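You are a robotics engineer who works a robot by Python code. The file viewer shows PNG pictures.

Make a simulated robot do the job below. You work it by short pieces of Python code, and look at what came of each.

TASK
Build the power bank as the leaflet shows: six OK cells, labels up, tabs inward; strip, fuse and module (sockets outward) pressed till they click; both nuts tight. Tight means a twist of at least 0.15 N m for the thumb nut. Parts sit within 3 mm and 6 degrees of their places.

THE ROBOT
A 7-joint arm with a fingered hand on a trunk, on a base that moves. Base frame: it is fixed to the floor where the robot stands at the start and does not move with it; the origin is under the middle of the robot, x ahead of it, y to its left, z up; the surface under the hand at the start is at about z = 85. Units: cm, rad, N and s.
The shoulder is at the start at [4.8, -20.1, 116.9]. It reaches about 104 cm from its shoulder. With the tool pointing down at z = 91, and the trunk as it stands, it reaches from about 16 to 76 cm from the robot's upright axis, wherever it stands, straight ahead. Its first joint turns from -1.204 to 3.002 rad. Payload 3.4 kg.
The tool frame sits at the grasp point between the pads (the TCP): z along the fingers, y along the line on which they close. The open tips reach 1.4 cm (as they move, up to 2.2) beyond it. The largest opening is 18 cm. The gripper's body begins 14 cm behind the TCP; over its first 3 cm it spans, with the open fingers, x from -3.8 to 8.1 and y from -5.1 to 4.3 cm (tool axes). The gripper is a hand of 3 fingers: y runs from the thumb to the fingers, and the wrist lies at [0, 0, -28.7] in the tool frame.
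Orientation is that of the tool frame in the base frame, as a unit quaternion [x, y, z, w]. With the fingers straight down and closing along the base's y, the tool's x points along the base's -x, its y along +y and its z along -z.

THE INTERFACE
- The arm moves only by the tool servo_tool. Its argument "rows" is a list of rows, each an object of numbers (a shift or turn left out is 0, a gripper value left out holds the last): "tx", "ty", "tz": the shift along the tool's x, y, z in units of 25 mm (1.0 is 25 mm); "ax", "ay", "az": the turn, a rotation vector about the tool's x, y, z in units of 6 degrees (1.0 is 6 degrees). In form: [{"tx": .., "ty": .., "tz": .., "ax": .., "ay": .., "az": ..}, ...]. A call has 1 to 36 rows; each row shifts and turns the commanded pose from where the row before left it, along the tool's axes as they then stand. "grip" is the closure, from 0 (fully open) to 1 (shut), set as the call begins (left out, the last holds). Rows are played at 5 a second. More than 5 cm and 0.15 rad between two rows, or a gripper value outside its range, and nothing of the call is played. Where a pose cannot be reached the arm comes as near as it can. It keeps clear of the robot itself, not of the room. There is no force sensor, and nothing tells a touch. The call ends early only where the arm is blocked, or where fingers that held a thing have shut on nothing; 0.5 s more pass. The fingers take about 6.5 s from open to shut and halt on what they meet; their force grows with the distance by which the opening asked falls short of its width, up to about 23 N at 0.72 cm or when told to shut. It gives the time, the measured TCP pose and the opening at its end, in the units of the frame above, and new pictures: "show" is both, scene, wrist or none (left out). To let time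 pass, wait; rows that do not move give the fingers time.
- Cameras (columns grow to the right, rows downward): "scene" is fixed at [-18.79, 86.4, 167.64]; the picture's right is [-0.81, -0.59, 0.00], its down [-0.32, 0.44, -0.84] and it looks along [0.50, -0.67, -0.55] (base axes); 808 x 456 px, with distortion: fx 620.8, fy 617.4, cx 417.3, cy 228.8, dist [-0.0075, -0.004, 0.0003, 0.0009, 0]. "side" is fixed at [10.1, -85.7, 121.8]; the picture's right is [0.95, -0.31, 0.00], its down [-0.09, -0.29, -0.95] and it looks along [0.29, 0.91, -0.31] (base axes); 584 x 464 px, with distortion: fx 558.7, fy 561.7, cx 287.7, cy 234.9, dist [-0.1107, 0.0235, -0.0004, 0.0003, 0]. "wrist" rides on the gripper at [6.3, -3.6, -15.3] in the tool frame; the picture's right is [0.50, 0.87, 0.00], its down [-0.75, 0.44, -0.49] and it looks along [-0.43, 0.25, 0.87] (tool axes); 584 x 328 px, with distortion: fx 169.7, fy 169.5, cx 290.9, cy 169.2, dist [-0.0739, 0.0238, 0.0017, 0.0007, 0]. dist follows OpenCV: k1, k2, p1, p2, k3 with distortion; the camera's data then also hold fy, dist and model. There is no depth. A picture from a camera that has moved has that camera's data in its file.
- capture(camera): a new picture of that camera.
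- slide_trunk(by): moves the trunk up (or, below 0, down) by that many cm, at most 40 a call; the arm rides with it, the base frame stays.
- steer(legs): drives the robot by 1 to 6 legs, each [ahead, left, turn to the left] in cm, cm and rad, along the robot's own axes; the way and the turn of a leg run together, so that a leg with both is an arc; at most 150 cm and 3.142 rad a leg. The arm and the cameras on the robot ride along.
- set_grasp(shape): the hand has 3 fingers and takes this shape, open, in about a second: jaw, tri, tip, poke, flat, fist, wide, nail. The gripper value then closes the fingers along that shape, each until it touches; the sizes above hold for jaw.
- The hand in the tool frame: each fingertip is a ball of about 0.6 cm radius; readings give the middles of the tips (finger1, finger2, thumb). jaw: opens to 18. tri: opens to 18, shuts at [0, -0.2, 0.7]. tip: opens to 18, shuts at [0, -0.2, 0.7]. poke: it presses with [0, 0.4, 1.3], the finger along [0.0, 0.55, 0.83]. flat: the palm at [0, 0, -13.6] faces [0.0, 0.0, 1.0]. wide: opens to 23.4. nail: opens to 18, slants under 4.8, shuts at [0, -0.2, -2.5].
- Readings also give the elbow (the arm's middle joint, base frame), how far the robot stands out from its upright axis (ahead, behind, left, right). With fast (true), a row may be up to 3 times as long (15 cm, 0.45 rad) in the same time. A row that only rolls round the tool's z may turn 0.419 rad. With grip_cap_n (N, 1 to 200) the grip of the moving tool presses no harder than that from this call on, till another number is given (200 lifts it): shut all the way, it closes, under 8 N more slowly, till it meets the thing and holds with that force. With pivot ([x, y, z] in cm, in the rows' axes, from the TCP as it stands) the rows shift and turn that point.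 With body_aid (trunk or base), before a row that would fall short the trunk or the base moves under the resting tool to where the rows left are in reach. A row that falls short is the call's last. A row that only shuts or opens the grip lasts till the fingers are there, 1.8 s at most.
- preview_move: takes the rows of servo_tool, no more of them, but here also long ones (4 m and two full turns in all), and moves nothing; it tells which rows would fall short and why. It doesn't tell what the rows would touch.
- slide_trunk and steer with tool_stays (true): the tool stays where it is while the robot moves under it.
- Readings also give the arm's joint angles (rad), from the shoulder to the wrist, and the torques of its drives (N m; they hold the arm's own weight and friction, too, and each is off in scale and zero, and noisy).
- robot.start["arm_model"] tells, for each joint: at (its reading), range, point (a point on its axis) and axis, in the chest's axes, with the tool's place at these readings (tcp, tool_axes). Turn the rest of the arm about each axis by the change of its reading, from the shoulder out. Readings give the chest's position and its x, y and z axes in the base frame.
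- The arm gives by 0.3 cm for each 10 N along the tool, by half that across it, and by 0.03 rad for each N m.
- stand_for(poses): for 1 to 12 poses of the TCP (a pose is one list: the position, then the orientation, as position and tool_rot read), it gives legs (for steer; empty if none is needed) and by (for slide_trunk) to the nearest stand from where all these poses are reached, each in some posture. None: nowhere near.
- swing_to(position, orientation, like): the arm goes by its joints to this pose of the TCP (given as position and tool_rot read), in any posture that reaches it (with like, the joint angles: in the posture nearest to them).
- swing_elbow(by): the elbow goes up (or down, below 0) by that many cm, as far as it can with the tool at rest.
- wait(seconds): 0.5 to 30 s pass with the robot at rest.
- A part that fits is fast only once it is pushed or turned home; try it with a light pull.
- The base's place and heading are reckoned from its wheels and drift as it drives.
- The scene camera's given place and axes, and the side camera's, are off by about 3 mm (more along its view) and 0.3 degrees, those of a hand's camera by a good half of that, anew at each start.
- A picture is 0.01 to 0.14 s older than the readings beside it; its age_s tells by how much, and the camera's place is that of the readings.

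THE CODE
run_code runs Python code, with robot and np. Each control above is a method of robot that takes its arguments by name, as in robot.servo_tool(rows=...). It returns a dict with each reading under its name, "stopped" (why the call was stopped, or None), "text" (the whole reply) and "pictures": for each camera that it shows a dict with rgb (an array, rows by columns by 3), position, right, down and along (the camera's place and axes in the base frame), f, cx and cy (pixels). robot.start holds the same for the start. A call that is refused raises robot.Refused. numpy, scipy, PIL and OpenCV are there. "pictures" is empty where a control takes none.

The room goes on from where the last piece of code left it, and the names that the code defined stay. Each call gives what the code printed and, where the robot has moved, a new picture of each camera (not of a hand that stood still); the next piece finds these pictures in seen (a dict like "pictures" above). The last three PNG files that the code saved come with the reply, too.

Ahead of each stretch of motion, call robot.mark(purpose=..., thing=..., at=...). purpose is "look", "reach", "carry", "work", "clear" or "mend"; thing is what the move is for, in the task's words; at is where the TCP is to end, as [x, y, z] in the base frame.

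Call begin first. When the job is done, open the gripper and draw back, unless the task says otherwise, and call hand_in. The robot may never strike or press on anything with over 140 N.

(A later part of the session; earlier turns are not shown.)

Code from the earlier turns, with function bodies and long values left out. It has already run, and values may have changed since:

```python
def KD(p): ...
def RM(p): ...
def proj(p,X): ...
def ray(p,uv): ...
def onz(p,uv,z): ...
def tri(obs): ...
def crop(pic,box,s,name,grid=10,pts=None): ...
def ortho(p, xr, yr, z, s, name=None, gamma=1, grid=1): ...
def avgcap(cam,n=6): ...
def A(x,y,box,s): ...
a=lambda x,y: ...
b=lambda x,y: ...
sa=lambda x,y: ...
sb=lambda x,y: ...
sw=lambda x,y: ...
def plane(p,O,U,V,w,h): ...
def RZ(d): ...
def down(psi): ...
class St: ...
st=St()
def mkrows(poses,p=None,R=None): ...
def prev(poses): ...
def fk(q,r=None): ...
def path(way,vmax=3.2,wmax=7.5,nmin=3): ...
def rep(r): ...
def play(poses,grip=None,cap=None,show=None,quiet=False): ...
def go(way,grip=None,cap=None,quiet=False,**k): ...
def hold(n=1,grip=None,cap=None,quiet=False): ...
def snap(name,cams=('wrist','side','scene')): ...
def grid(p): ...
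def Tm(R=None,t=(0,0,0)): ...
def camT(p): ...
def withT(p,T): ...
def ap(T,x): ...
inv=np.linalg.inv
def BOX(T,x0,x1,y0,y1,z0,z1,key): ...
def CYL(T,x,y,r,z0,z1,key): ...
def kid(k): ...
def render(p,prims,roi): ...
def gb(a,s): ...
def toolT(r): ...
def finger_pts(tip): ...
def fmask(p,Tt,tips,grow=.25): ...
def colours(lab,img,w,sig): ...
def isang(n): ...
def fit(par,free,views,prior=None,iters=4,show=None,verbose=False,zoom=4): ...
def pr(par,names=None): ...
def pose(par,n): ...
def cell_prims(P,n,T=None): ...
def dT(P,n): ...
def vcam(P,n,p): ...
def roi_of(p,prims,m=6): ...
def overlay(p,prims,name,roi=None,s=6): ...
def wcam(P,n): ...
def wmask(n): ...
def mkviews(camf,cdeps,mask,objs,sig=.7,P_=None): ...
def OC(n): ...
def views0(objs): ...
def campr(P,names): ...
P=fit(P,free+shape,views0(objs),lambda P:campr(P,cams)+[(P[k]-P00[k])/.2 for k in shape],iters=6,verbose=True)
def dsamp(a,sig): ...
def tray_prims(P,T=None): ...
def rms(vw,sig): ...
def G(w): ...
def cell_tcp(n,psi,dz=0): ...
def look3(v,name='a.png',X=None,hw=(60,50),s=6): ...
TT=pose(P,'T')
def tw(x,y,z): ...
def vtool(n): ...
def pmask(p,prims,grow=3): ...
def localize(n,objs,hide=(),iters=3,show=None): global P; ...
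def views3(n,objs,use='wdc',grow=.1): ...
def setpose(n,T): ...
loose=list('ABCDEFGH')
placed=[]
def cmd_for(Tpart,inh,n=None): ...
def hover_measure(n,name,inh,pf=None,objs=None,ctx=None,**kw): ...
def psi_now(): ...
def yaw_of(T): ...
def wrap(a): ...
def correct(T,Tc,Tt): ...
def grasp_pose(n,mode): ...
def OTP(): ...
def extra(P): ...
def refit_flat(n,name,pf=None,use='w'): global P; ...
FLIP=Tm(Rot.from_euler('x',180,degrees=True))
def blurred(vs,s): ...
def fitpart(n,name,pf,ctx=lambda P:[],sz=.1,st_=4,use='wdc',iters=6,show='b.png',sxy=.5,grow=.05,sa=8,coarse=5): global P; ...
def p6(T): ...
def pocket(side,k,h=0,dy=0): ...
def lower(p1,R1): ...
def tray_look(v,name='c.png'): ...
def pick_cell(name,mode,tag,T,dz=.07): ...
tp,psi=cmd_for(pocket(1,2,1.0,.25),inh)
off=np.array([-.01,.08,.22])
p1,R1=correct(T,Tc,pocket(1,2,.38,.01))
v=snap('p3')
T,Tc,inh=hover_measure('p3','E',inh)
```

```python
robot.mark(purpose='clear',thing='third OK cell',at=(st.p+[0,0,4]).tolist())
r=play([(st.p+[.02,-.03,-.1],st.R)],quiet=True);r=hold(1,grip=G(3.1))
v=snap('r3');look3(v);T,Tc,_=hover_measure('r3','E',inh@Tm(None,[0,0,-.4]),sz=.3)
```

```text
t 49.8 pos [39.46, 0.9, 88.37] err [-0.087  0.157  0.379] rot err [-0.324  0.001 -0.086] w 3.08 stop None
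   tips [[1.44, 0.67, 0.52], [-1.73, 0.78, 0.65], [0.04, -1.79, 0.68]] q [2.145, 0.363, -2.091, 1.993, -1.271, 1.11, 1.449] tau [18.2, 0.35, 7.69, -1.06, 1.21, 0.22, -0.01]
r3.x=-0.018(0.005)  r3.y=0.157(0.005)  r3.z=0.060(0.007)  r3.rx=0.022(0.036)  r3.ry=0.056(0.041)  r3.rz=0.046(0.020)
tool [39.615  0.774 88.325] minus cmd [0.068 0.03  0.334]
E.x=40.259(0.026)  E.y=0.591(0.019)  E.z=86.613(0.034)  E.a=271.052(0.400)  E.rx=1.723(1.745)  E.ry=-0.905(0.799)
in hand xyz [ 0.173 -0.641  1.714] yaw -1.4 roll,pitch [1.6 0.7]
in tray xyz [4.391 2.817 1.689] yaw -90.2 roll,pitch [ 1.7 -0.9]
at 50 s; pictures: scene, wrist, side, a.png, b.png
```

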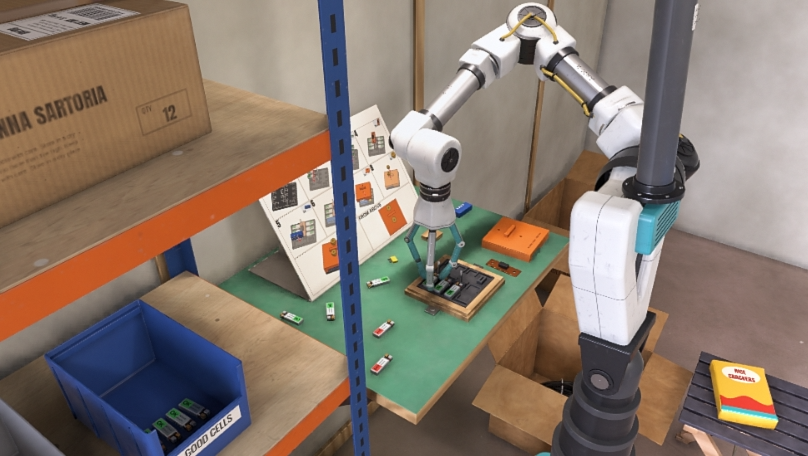

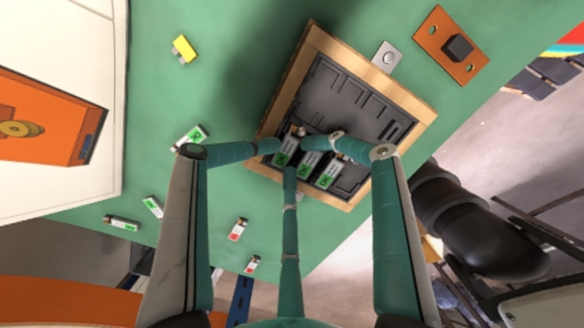

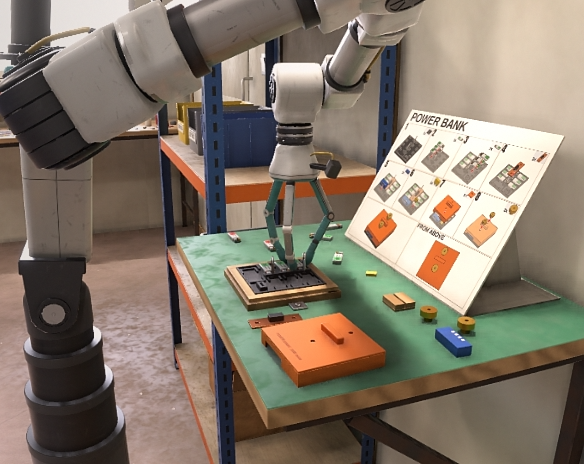

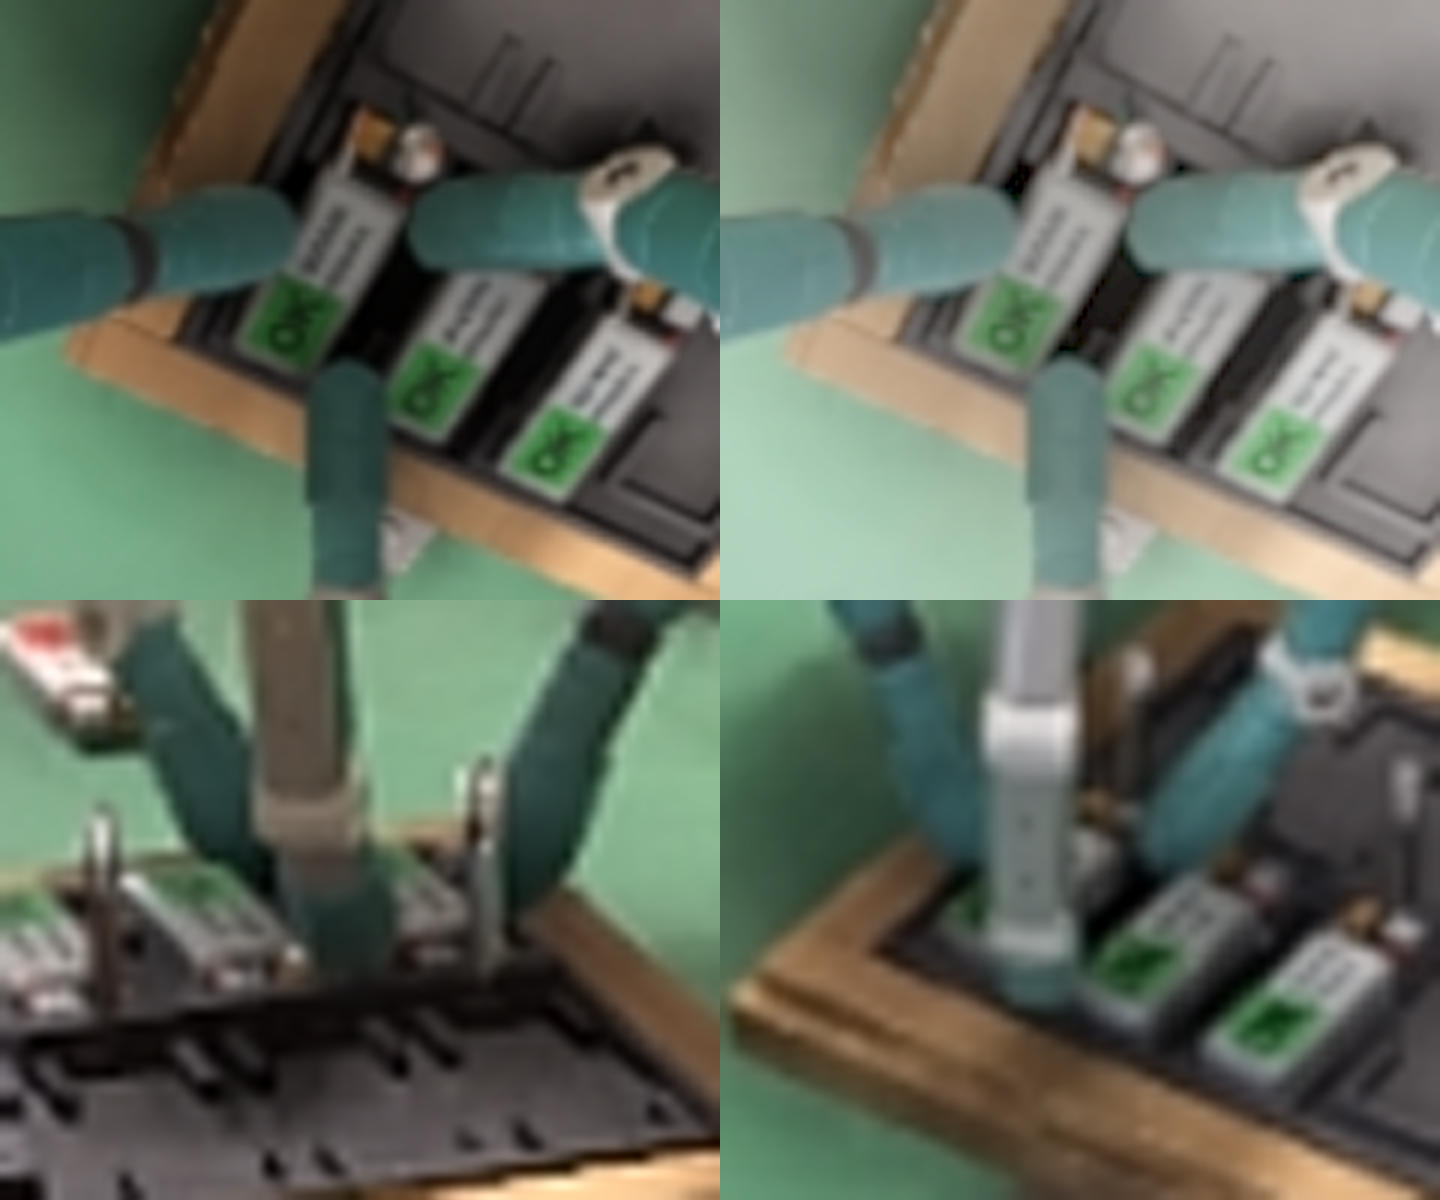

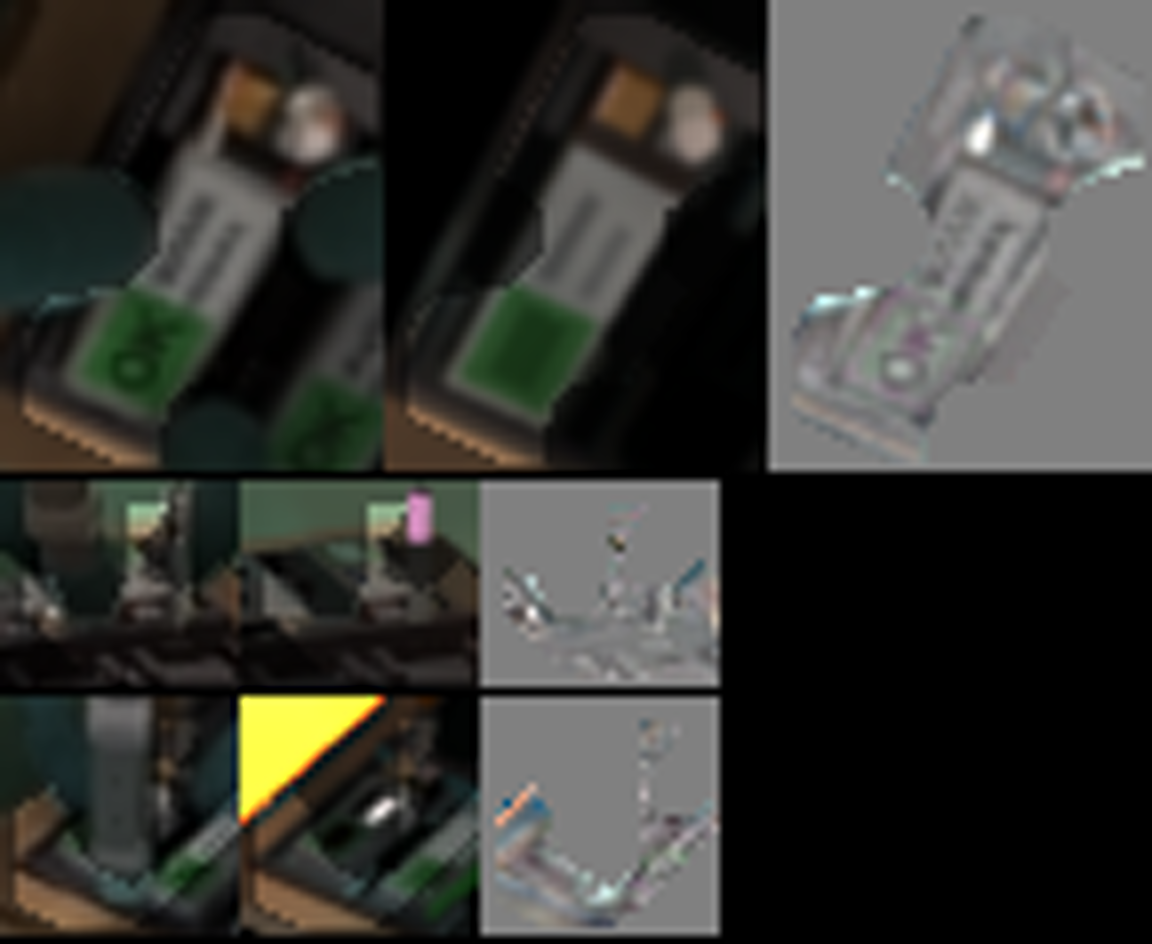

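```python
loose.remove('E');placed.append('E')
def reach(tgt,psi,thing,pre=None,w=3.8,up=3.4,hover=1.6,over=4.2,via=[]):
    off=np.array([-.03,.05,.25]);R=down(psi) if np.isscalar(psi) else psi
    robot.mark(purpose='reach',thing=thing,at=np.round(tgt,2).tolist())
    p0=st.p.copy();pr_=[(p0+pre,st.R)] if pre is not None else []
    if pr_: st.p=pr_[0][0]
    pp=path([(st.p+[0,0,up],st.R)]+via+[(tgt+[0,0,over],R),(tgt+[0,0,hover]-off,R)],vmax=1.9);st.p=p0
    play(pr_+pp[:3],quiet=True);return play(pp[3:],grip=G(w))
tgt,psi=grasp_pose('C','R');print(tgt,psi)
reach(tgt,psi,'fourth OK cell',pre=[.25,0,.25])
v=snap('a4');look3(v)
T=localize('a4',[OTP()]+[OC(n) for n in loose if n!='C']);refit_flat('a4','C');tray_look(v)
def check_cells(n,use='wdc'):
    for c in placed:
        Tc=fitpart(n,c,OC(c)[0],ctx=lambda P:tray_prims(P)+sum([cell_prims(P,k) for k in placed if k!=c],[]),sz=.2,show=None,coarse=0,use=use);print('  >>',c,p6(inv(TT)@Tc))
check_cells('a4')
```

```text
[49.736  6.329 86.375] 61.91459490054403
t 53.8 pos [49.85, 6.33, 88.06] err [0.084 0.051 0.335] rot err [0.255 0.02  0.19 ] w 3.93 stop None
   tips [[2.21, 1.28, 0.71], [-2.24, 1.32, 0.76], [0.01, -2.53, 0.73]] q [2.082, 0.206, -2.122, 1.607, -1.141, 1.131, 1.677] tau [21.96, 2.38, 8.41, -3.25, 0.64, -0.18, -0.05]
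a4.x=-0.023(0.004)  a4.y=0.077(0.006)  a4.z=-0.094(0.007)  a4.rx=0.127(0.027)  a4.ry=-0.103(0.022)  a4.rz=0.002(0.020)
tool [49.727  6.275 87.91 ] minus cmd [-0.04  -0.004  0.186]
C.x=50.206(0.011)  C.y=6.097(0.012)  C.a=61.531(0.414)
B.x=34.609(0.019)  B.y=0.540(0.010)  B.z=86.516(0.018)  B.a=270.924(0.596)  B.rx=-1.618(0.500)  B.ry=0.738(0.619)
  >> B xyz [-1.259  2.885  1.592] yaw -90.3 roll,pitch [-1.6  0.7]
A.x=37.392(0.011)  A.y=0.539(0.007)  A.z=86.501(0.009)  A.a=271.611(0.273)  A.rx=-1.294(0.492)  A.ry=-0.044(0.314)
  >> A xyz [1.523 2.826 1.577] yaw -89.6 roll,pitch [-1.3 -0. ]
E.x=40.196(0.011)  E.y=0.627(0.007)  E.z=86.515(0.009)  E.a=271.676(0.256)  E.rx=-1.259(0.598)  E.ry=-0.157(0.341)
  >> E xyz [4.329 2.854 1.59 ] yaw -89.5 roll,pitch [-1.3 -0.2]
at 54 s; pictures: scene, wrist, side, a.png, b.png, c.png
```

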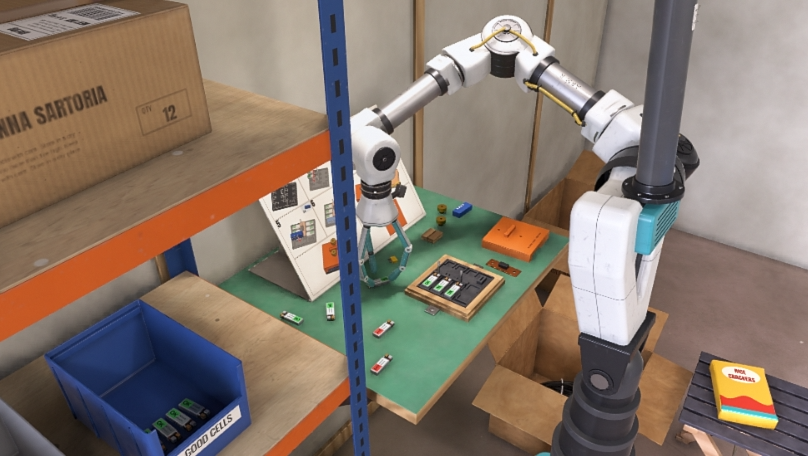

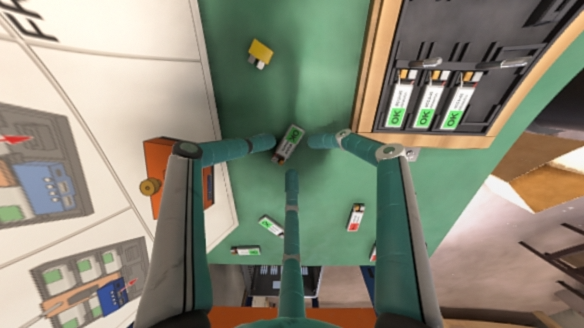

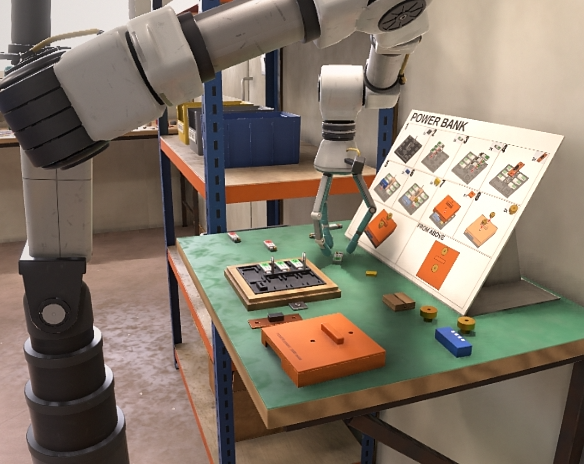

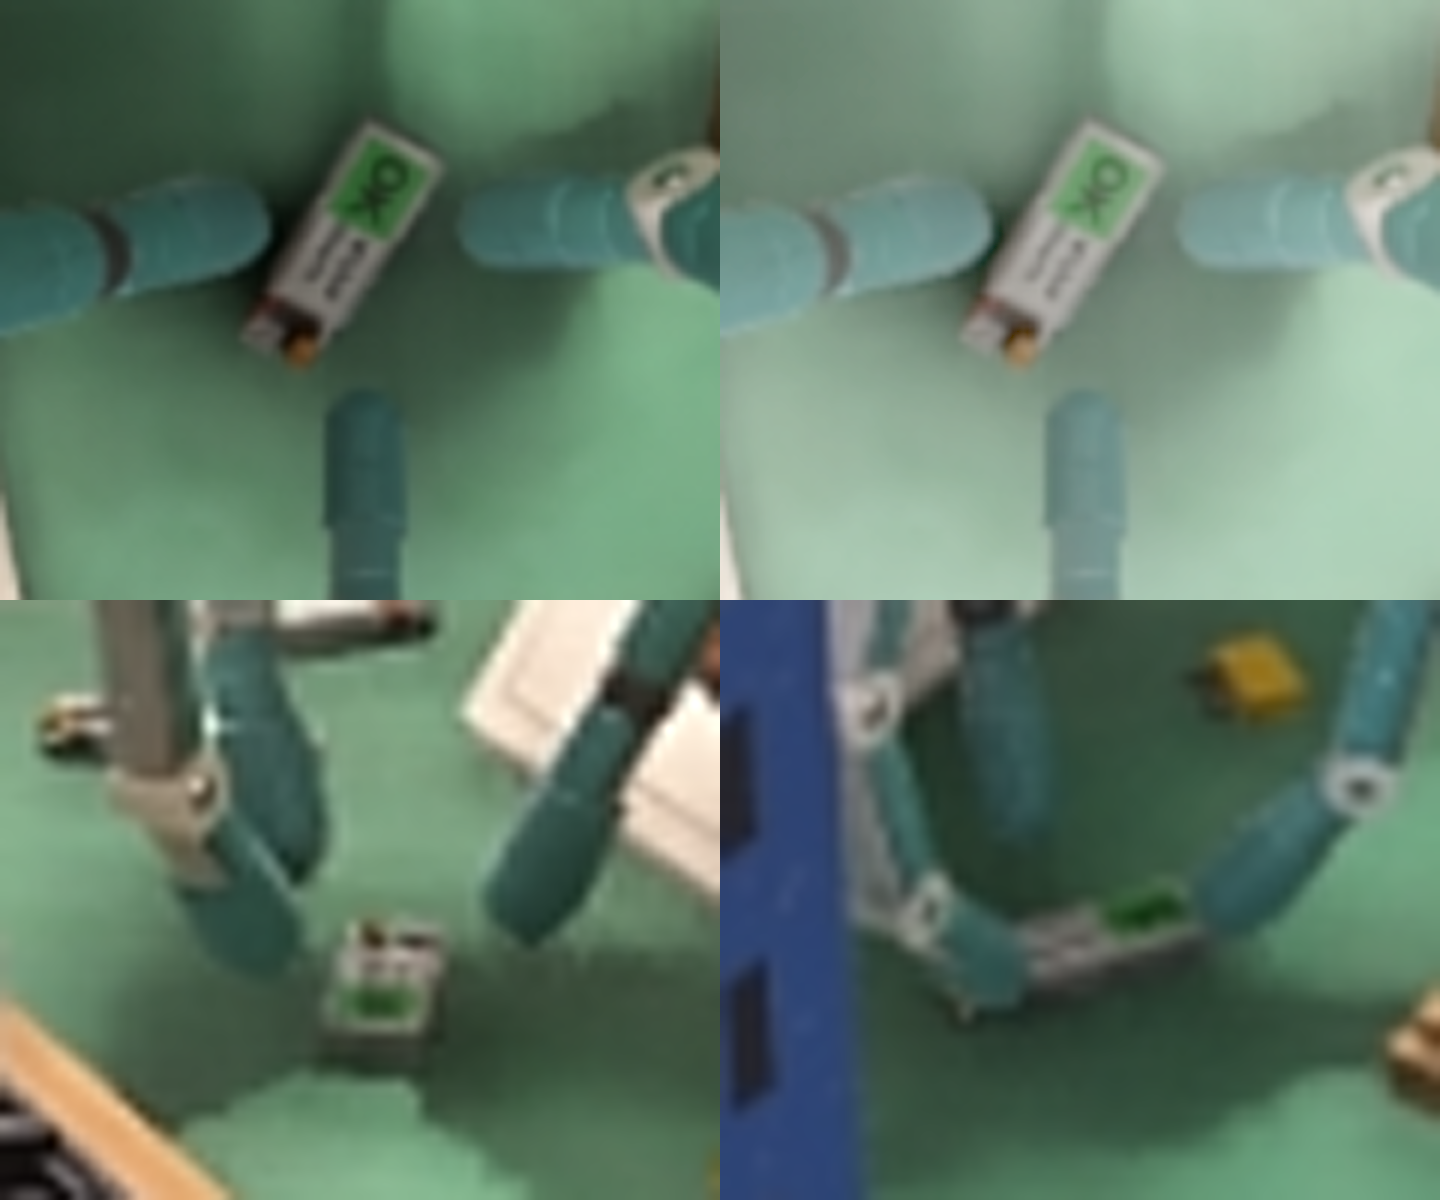

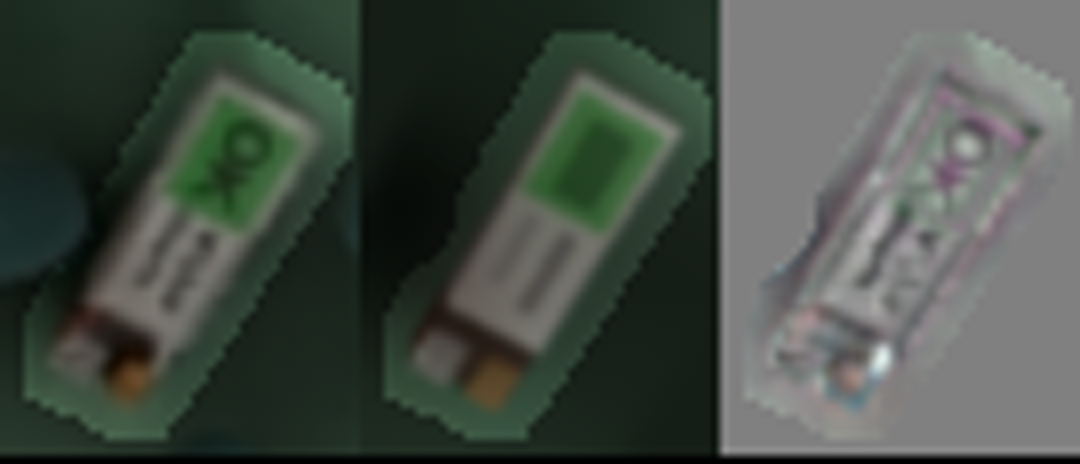

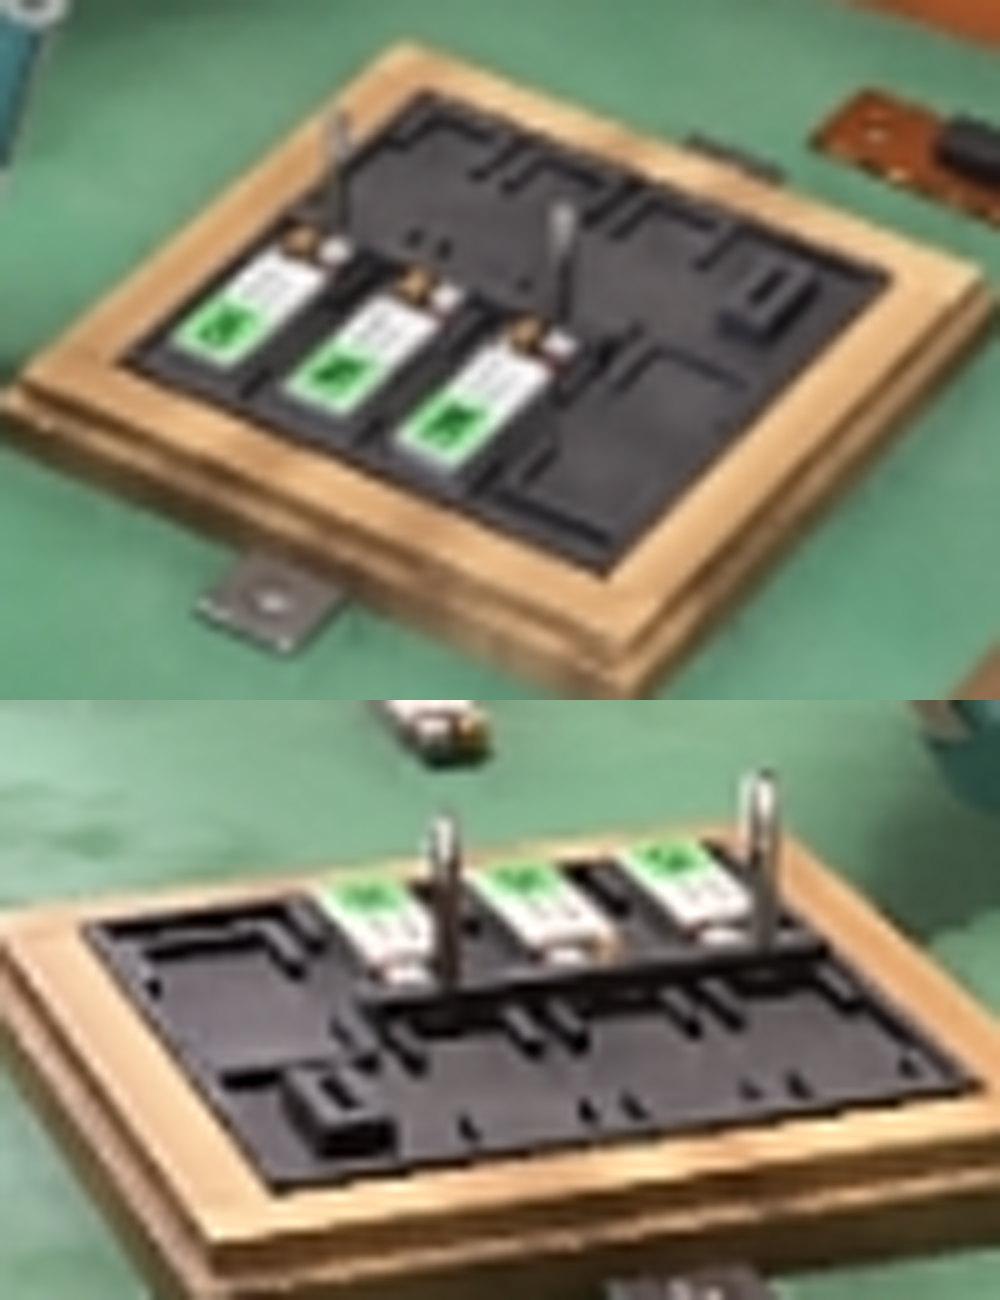

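```python
inh=pick_cell('C','R','g4',T)
assert 1.5<st.last['grip_width']<2.7 and abs(inh[2,2])>.99
tp,psi=cmd_for(pocket(-1,0,1.0,.35),inh);print(tp,psi)
off=np.array([-.02,.07,.24])
robot.mark(purpose='carry',thing='fourth OK cell',at=(tp-[0,-.35,.75]).tolist())
r=go([(np.r_[st.p[:2]+[-.8,-.6],92.8],st.R),(np.r_[tp[:2]+[0,-.4],92.8],down(psi)),(tp-off,down(psi))],vmax=1.8)
v=snap('h4');look3(v)
T,Tc,inh=hover_measure('h4','C',inh)
```

```text
t 56.9 pos [49.87, 6.37, 86.65] err [0.064 0.031 0.391] rot err [-0.021 -0.413  0.063] w 2.02 stop None
   tips [[0.72, 0.59, 0.66], [-0.78, 0.55, 0.57], [0.03, -1.91, 0.71]] q [2.066, 0.194, -2.136, 1.604, -1.161, 1.114, 1.698] tau [22.06, 3.11, 8.34, -3.44, 0.82, -0.09, -0.14]
g4.x=-0.029(0.003)  g4.y=-0.031(0.004)  g4.z=-0.066(0.006)  g4.rx=0.160(0.024)  g4.ry=-0.091(0.017)  g4.rz=0.032(0.017)
tool [49.772  6.326 86.5  ] minus cmd [-0.034 -0.013  0.241]
C.x=50.332(0.029)  C.y=6.025(0.029)  C.z=84.951(0.038)  C.a=60.808(0.651)  C.rx=-1.563(2.148)  C.ry=1.327(0.938)
in hand xyz [ 0.006 -0.627  1.553] yaw -179.2 roll,pitch [-1.2 -1.6]
[34.18  -5.579 89.089] 92.03905441407545
t 61.2 pos [34.12, -5.59, 89.12] err [-0.08   0.059  0.271] rot err [-0.082  0.08   0.068] w 2.01 stop None
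   tips [[0.54, 0.56, 0.66], [-0.63, 0.57, 0.48], [0.01, -1.76, 0.64]] q [2.196, 0.539, -2.107, 2.227, -1.337, 1.124, 1.477] tau [16.74, -1.13, 7.62, -2.2, 0.71, -0.16, -0.02]
h4.x=-0.032(0.007)  h4.y=0.106(0.008)  h4.z=-0.015(0.014)  h4.rx=0.225(0.047)  h4.ry=0.216(0.054)  h4.rz=0.112(0.027)
tool [34.141 -5.585 89.124] minus cmd [-0.058  0.064  0.275]
C.x=34.828(0.022)  C.y=-5.499(0.020)  C.z=87.501(0.033)  C.a=91.469(0.549)  C.rx=-9.169(1.727)  C.ry=-1.809(1.050)
in hand xyz [-0.057 -0.695  1.621] yaw -179.4 roll,pitch [-9.4  1.7]
in tray xyz [-1.167 -3.158  2.576] yaw 90.3 roll,pitch [-9.2 -1.8]
at 61 s; pictures: scene, wrist, side, c.png, a.png, b.png
```

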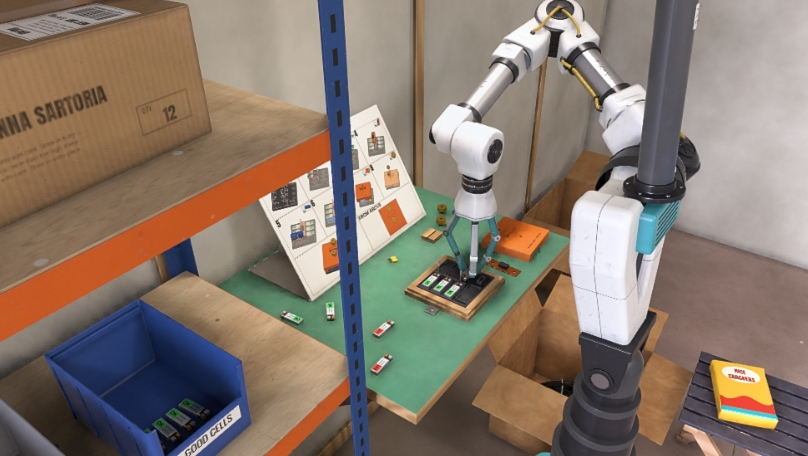

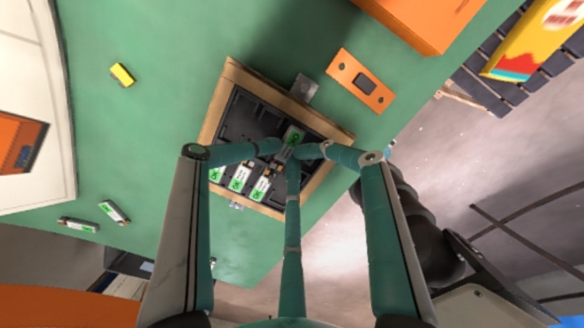

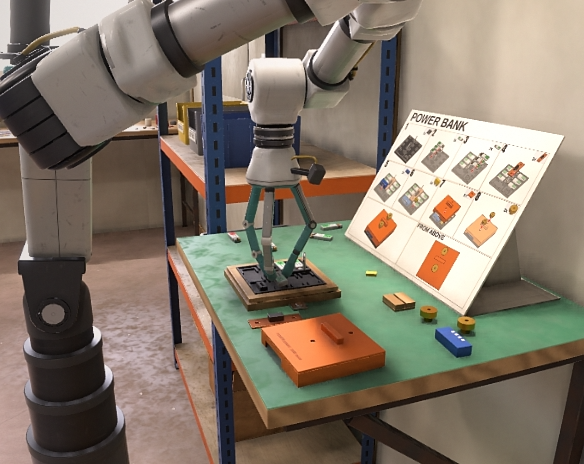

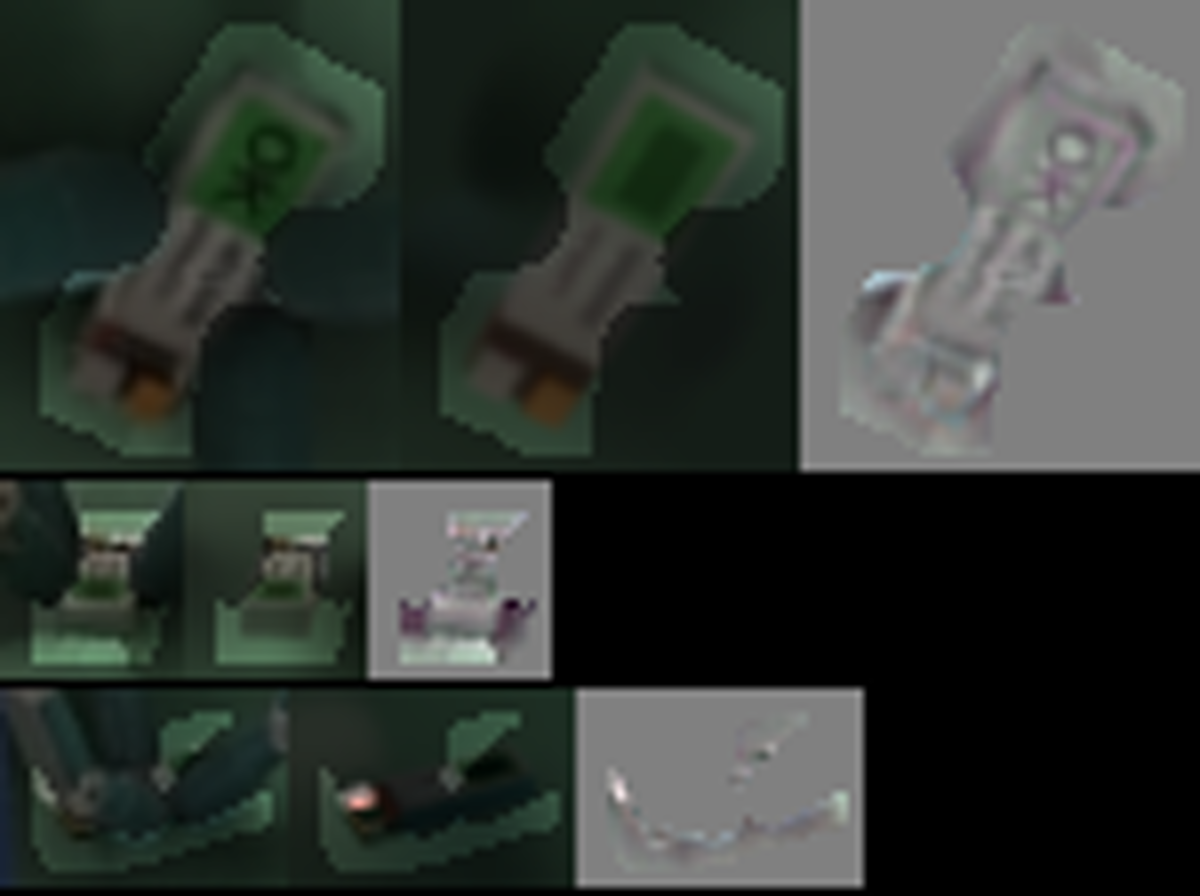

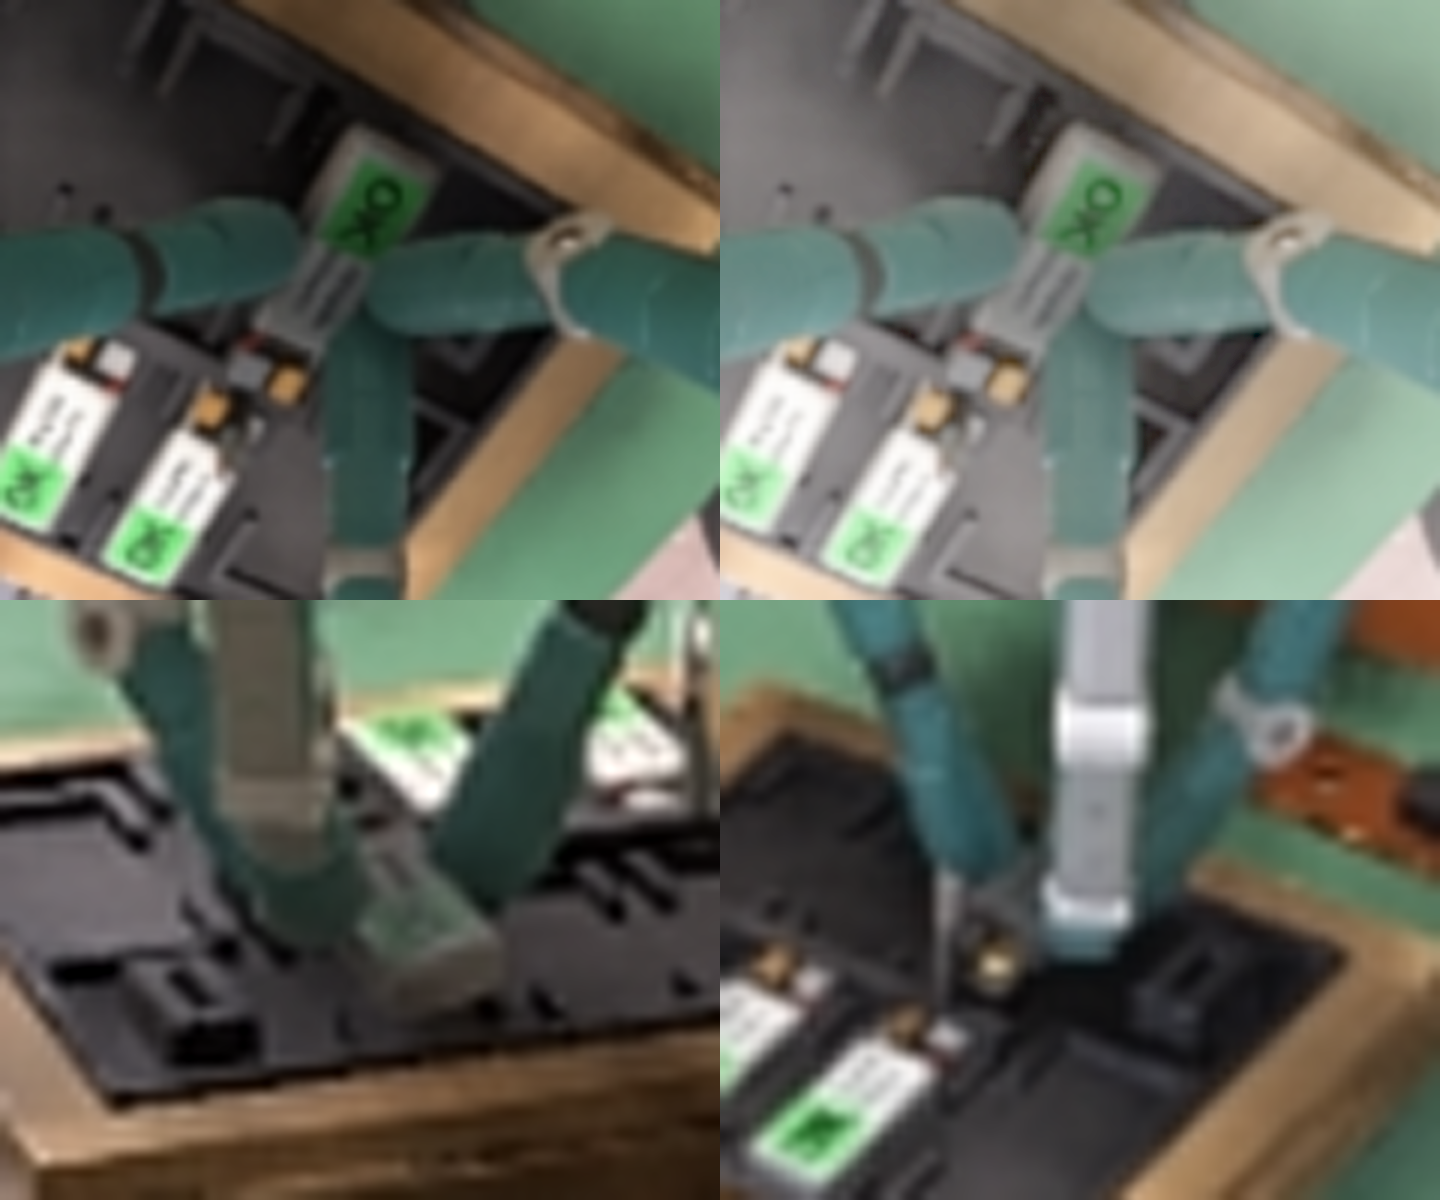

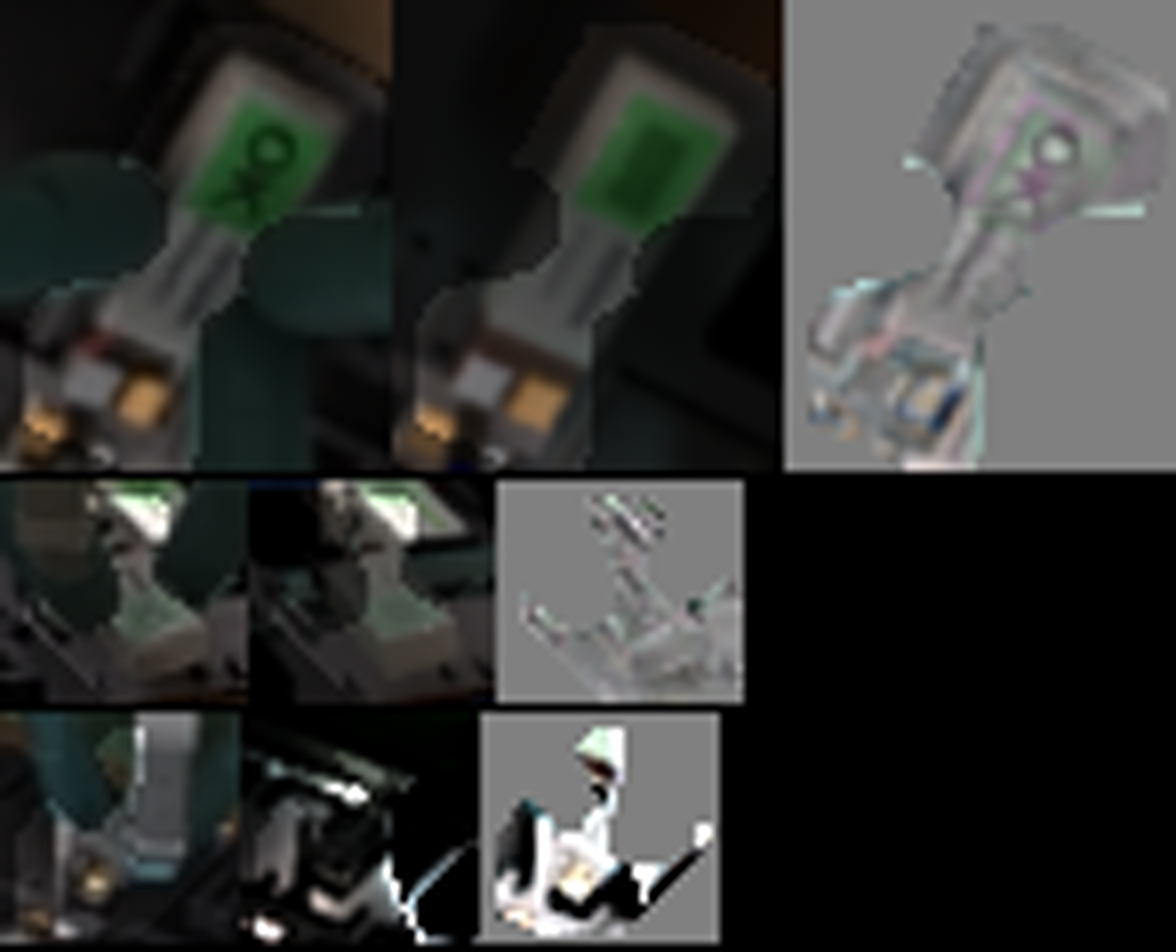

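```python
T,Tc,inh=hover_measure('h4','C',inh,st_=10,sz=.2,use='wd')
p1,R1=correct(T,Tc,Tm(None,[.03,0,0])@pocket(-1,0,.18,.01));lower(p1,R1)
v=snap('p4');look3(v);T,Tc,inh=hover_measure('p4','C',inh,st_=10,sz=.2,use='wd')
```

```text
h4.x=-0.029(0.006)  h4.y=0.178(0.006)  h4.z=-0.064(0.012)  h4.rx=0.270(0.039)  h4.ry=0.254(0.043)  h4.rz=0.184(0.019)
tool [34.145 -5.513 89.075] minus cmd [-0.055  0.136  0.225]
C.x=34.925(0.022)  C.y=-5.413(0.020)  C.z=87.433(0.033)  C.a=90.601(0.534)  C.rx=-17.812(1.801)  C.ry=-1.847(0.965)
in hand xyz [-0.065 -0.79   1.639] yaw -178.5 roll,pitch [-18.    1.7]
in tray xyz [-1.068 -3.073  2.509] yaw 89.4 roll,pitch [-17.8  -1.8]
correction [-0.094  0.182 -0.717] 0.6
t 62.5 pos [34.11, -5.49, 88.4] err [ 0.005 -0.023  0.268] rot err [-0.162 -0.004 -0.212] w 2.01 stop None
   tips [[0.48, 0.54, 0.48], [-0.63, 0.57, 0.48], [0.01, -1.76, 0.64]] q [2.182, 0.532, -2.112, 2.227, -1.354, 1.114, 1.48] tau [15.92, -1.31, 6.5, -1.73, 0.83, -0.21, 0.0]
p4.x=-0.002(0.006)  p4.y=0.095(0.007)  p4.z=0.007(0.013)  p4.rx=0.225(0.042)  p4.ry=0.246(0.046)  p4.rz=0.040(0.022)
tool [34.086 -5.425 88.434] minus cmd [-0.019  0.041  0.302]
C.x=34.854(0.020)  C.y=-5.288(0.021)  C.z=86.724(0.032)  C.a=90.487(0.476)  C.rx=-16.230(1.474)  C.ry=-0.134(0.834)
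in hand xyz [-0.096 -0.782  1.707] yaw -177.9 roll,pitch [-16.5  -0. ]
in tray xyz [-1.136 -2.947  1.799] yaw 89.3 roll,pitch [-16.2  -0.1]
at 62 s; pictures: scene, wrist, side, a.png, b.png
```

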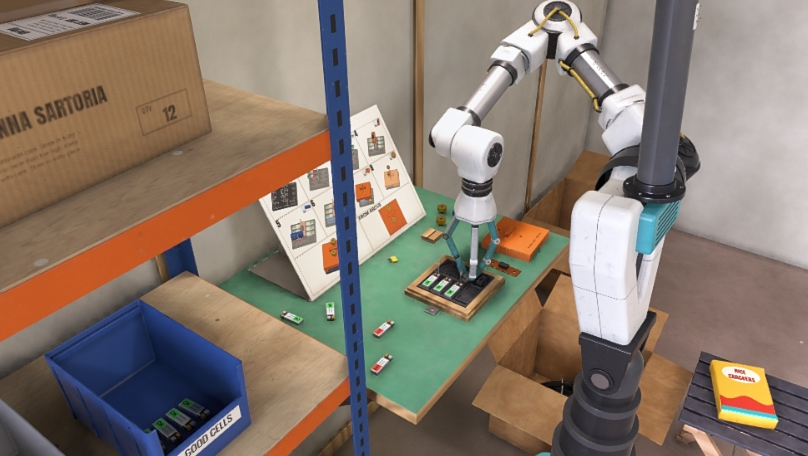

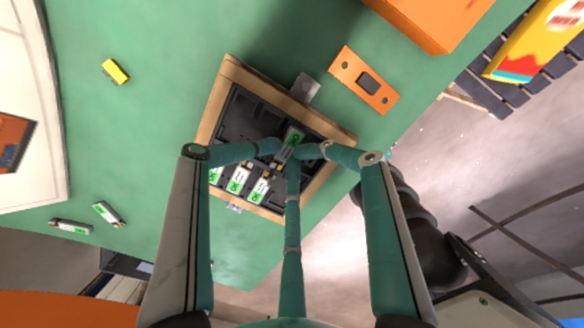

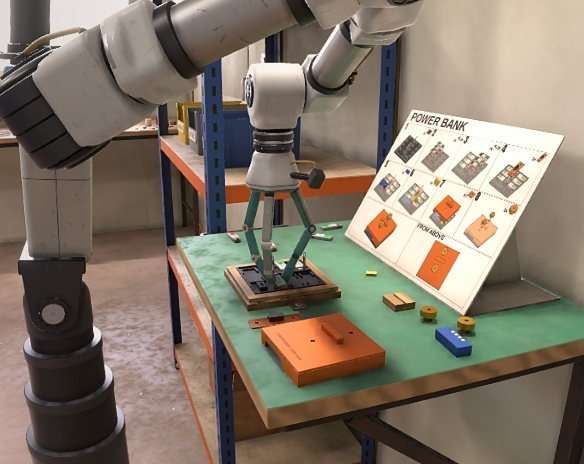

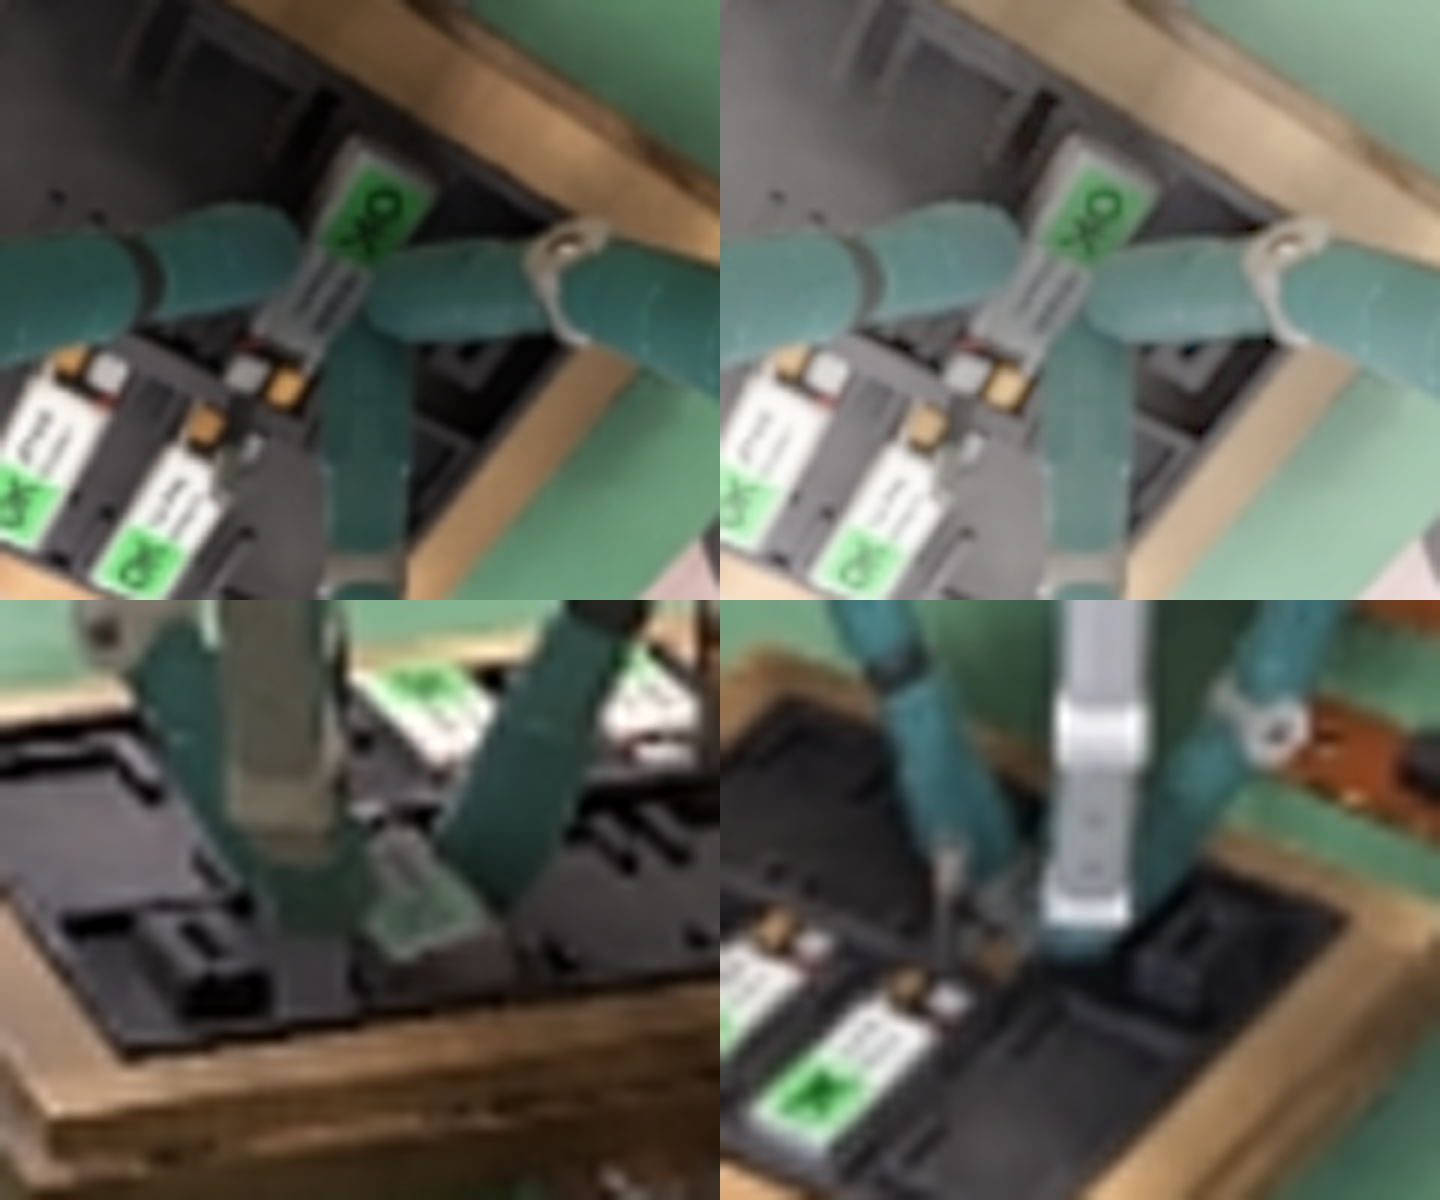

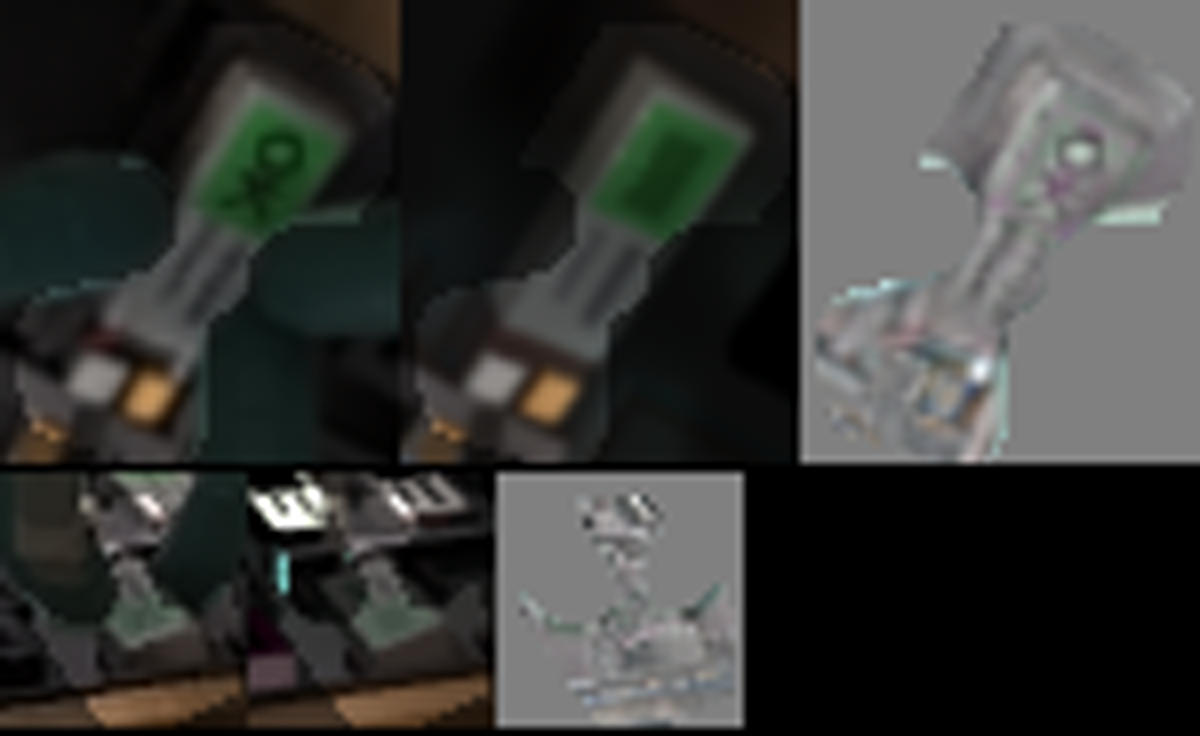

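```python
robot.mark(purpose='clear',thing='fourth OK cell',at=(st.p+[0,0,4]).tolist())
r=play([(st.p+[-.04,.03,-.12],st.R)],quiet=True);r=hold(1,grip=G(3.2))
v=snap('r4');look3(v);T,Tc,_=hover_measure('r4','C',inv(T)@pocket(-1,0),sz=.3,st_=8)
```

```text
t 64.6 pos [34.08, -5.49, 88.33] err [ 0.015 -0.053  0.318] rot err [-0.    -0.    -0.212] w 3.05 stop None
   tips [[1.89, 1.07, 0.68], [-1.58, 0.98, 0.61], [0.01, -2.25, 0.62]] q [2.18, 0.531, -2.114, 2.229, -1.358, 1.112, 1.484] tau [16.58, -0.73, 8.1, -1.58, 0.95, -0.58, -0.04]
r4.x=-0.050(0.005)  r4.y=0.060(0.006)  r4.z=-0.008(0.010)  r4.rx=0.185(0.038)  r4.ry=0.046(0.042)  r4.rz=0.002(0.019)
tool [33.996 -5.471 88.25 ] minus cmd [-0.069 -0.034  0.238]
C.x=34.753(0.018)  C.y=-5.220(0.016)  C.z=86.513(0.021)  C.a=90.998(0.346)  C.rx=-2.954(1.356)  C.ry=0.517(0.571)
in hand xyz [-0.211 -0.77   1.736] yaw -178.3 roll,pitch [-3.1 -0.6]
in tray xyz [-1.236 -2.877  1.589] yaw 89.8 roll,pitch [-3.   0.5]
at 65 s; pictures: scene, wrist, side, a.png, b.png
```

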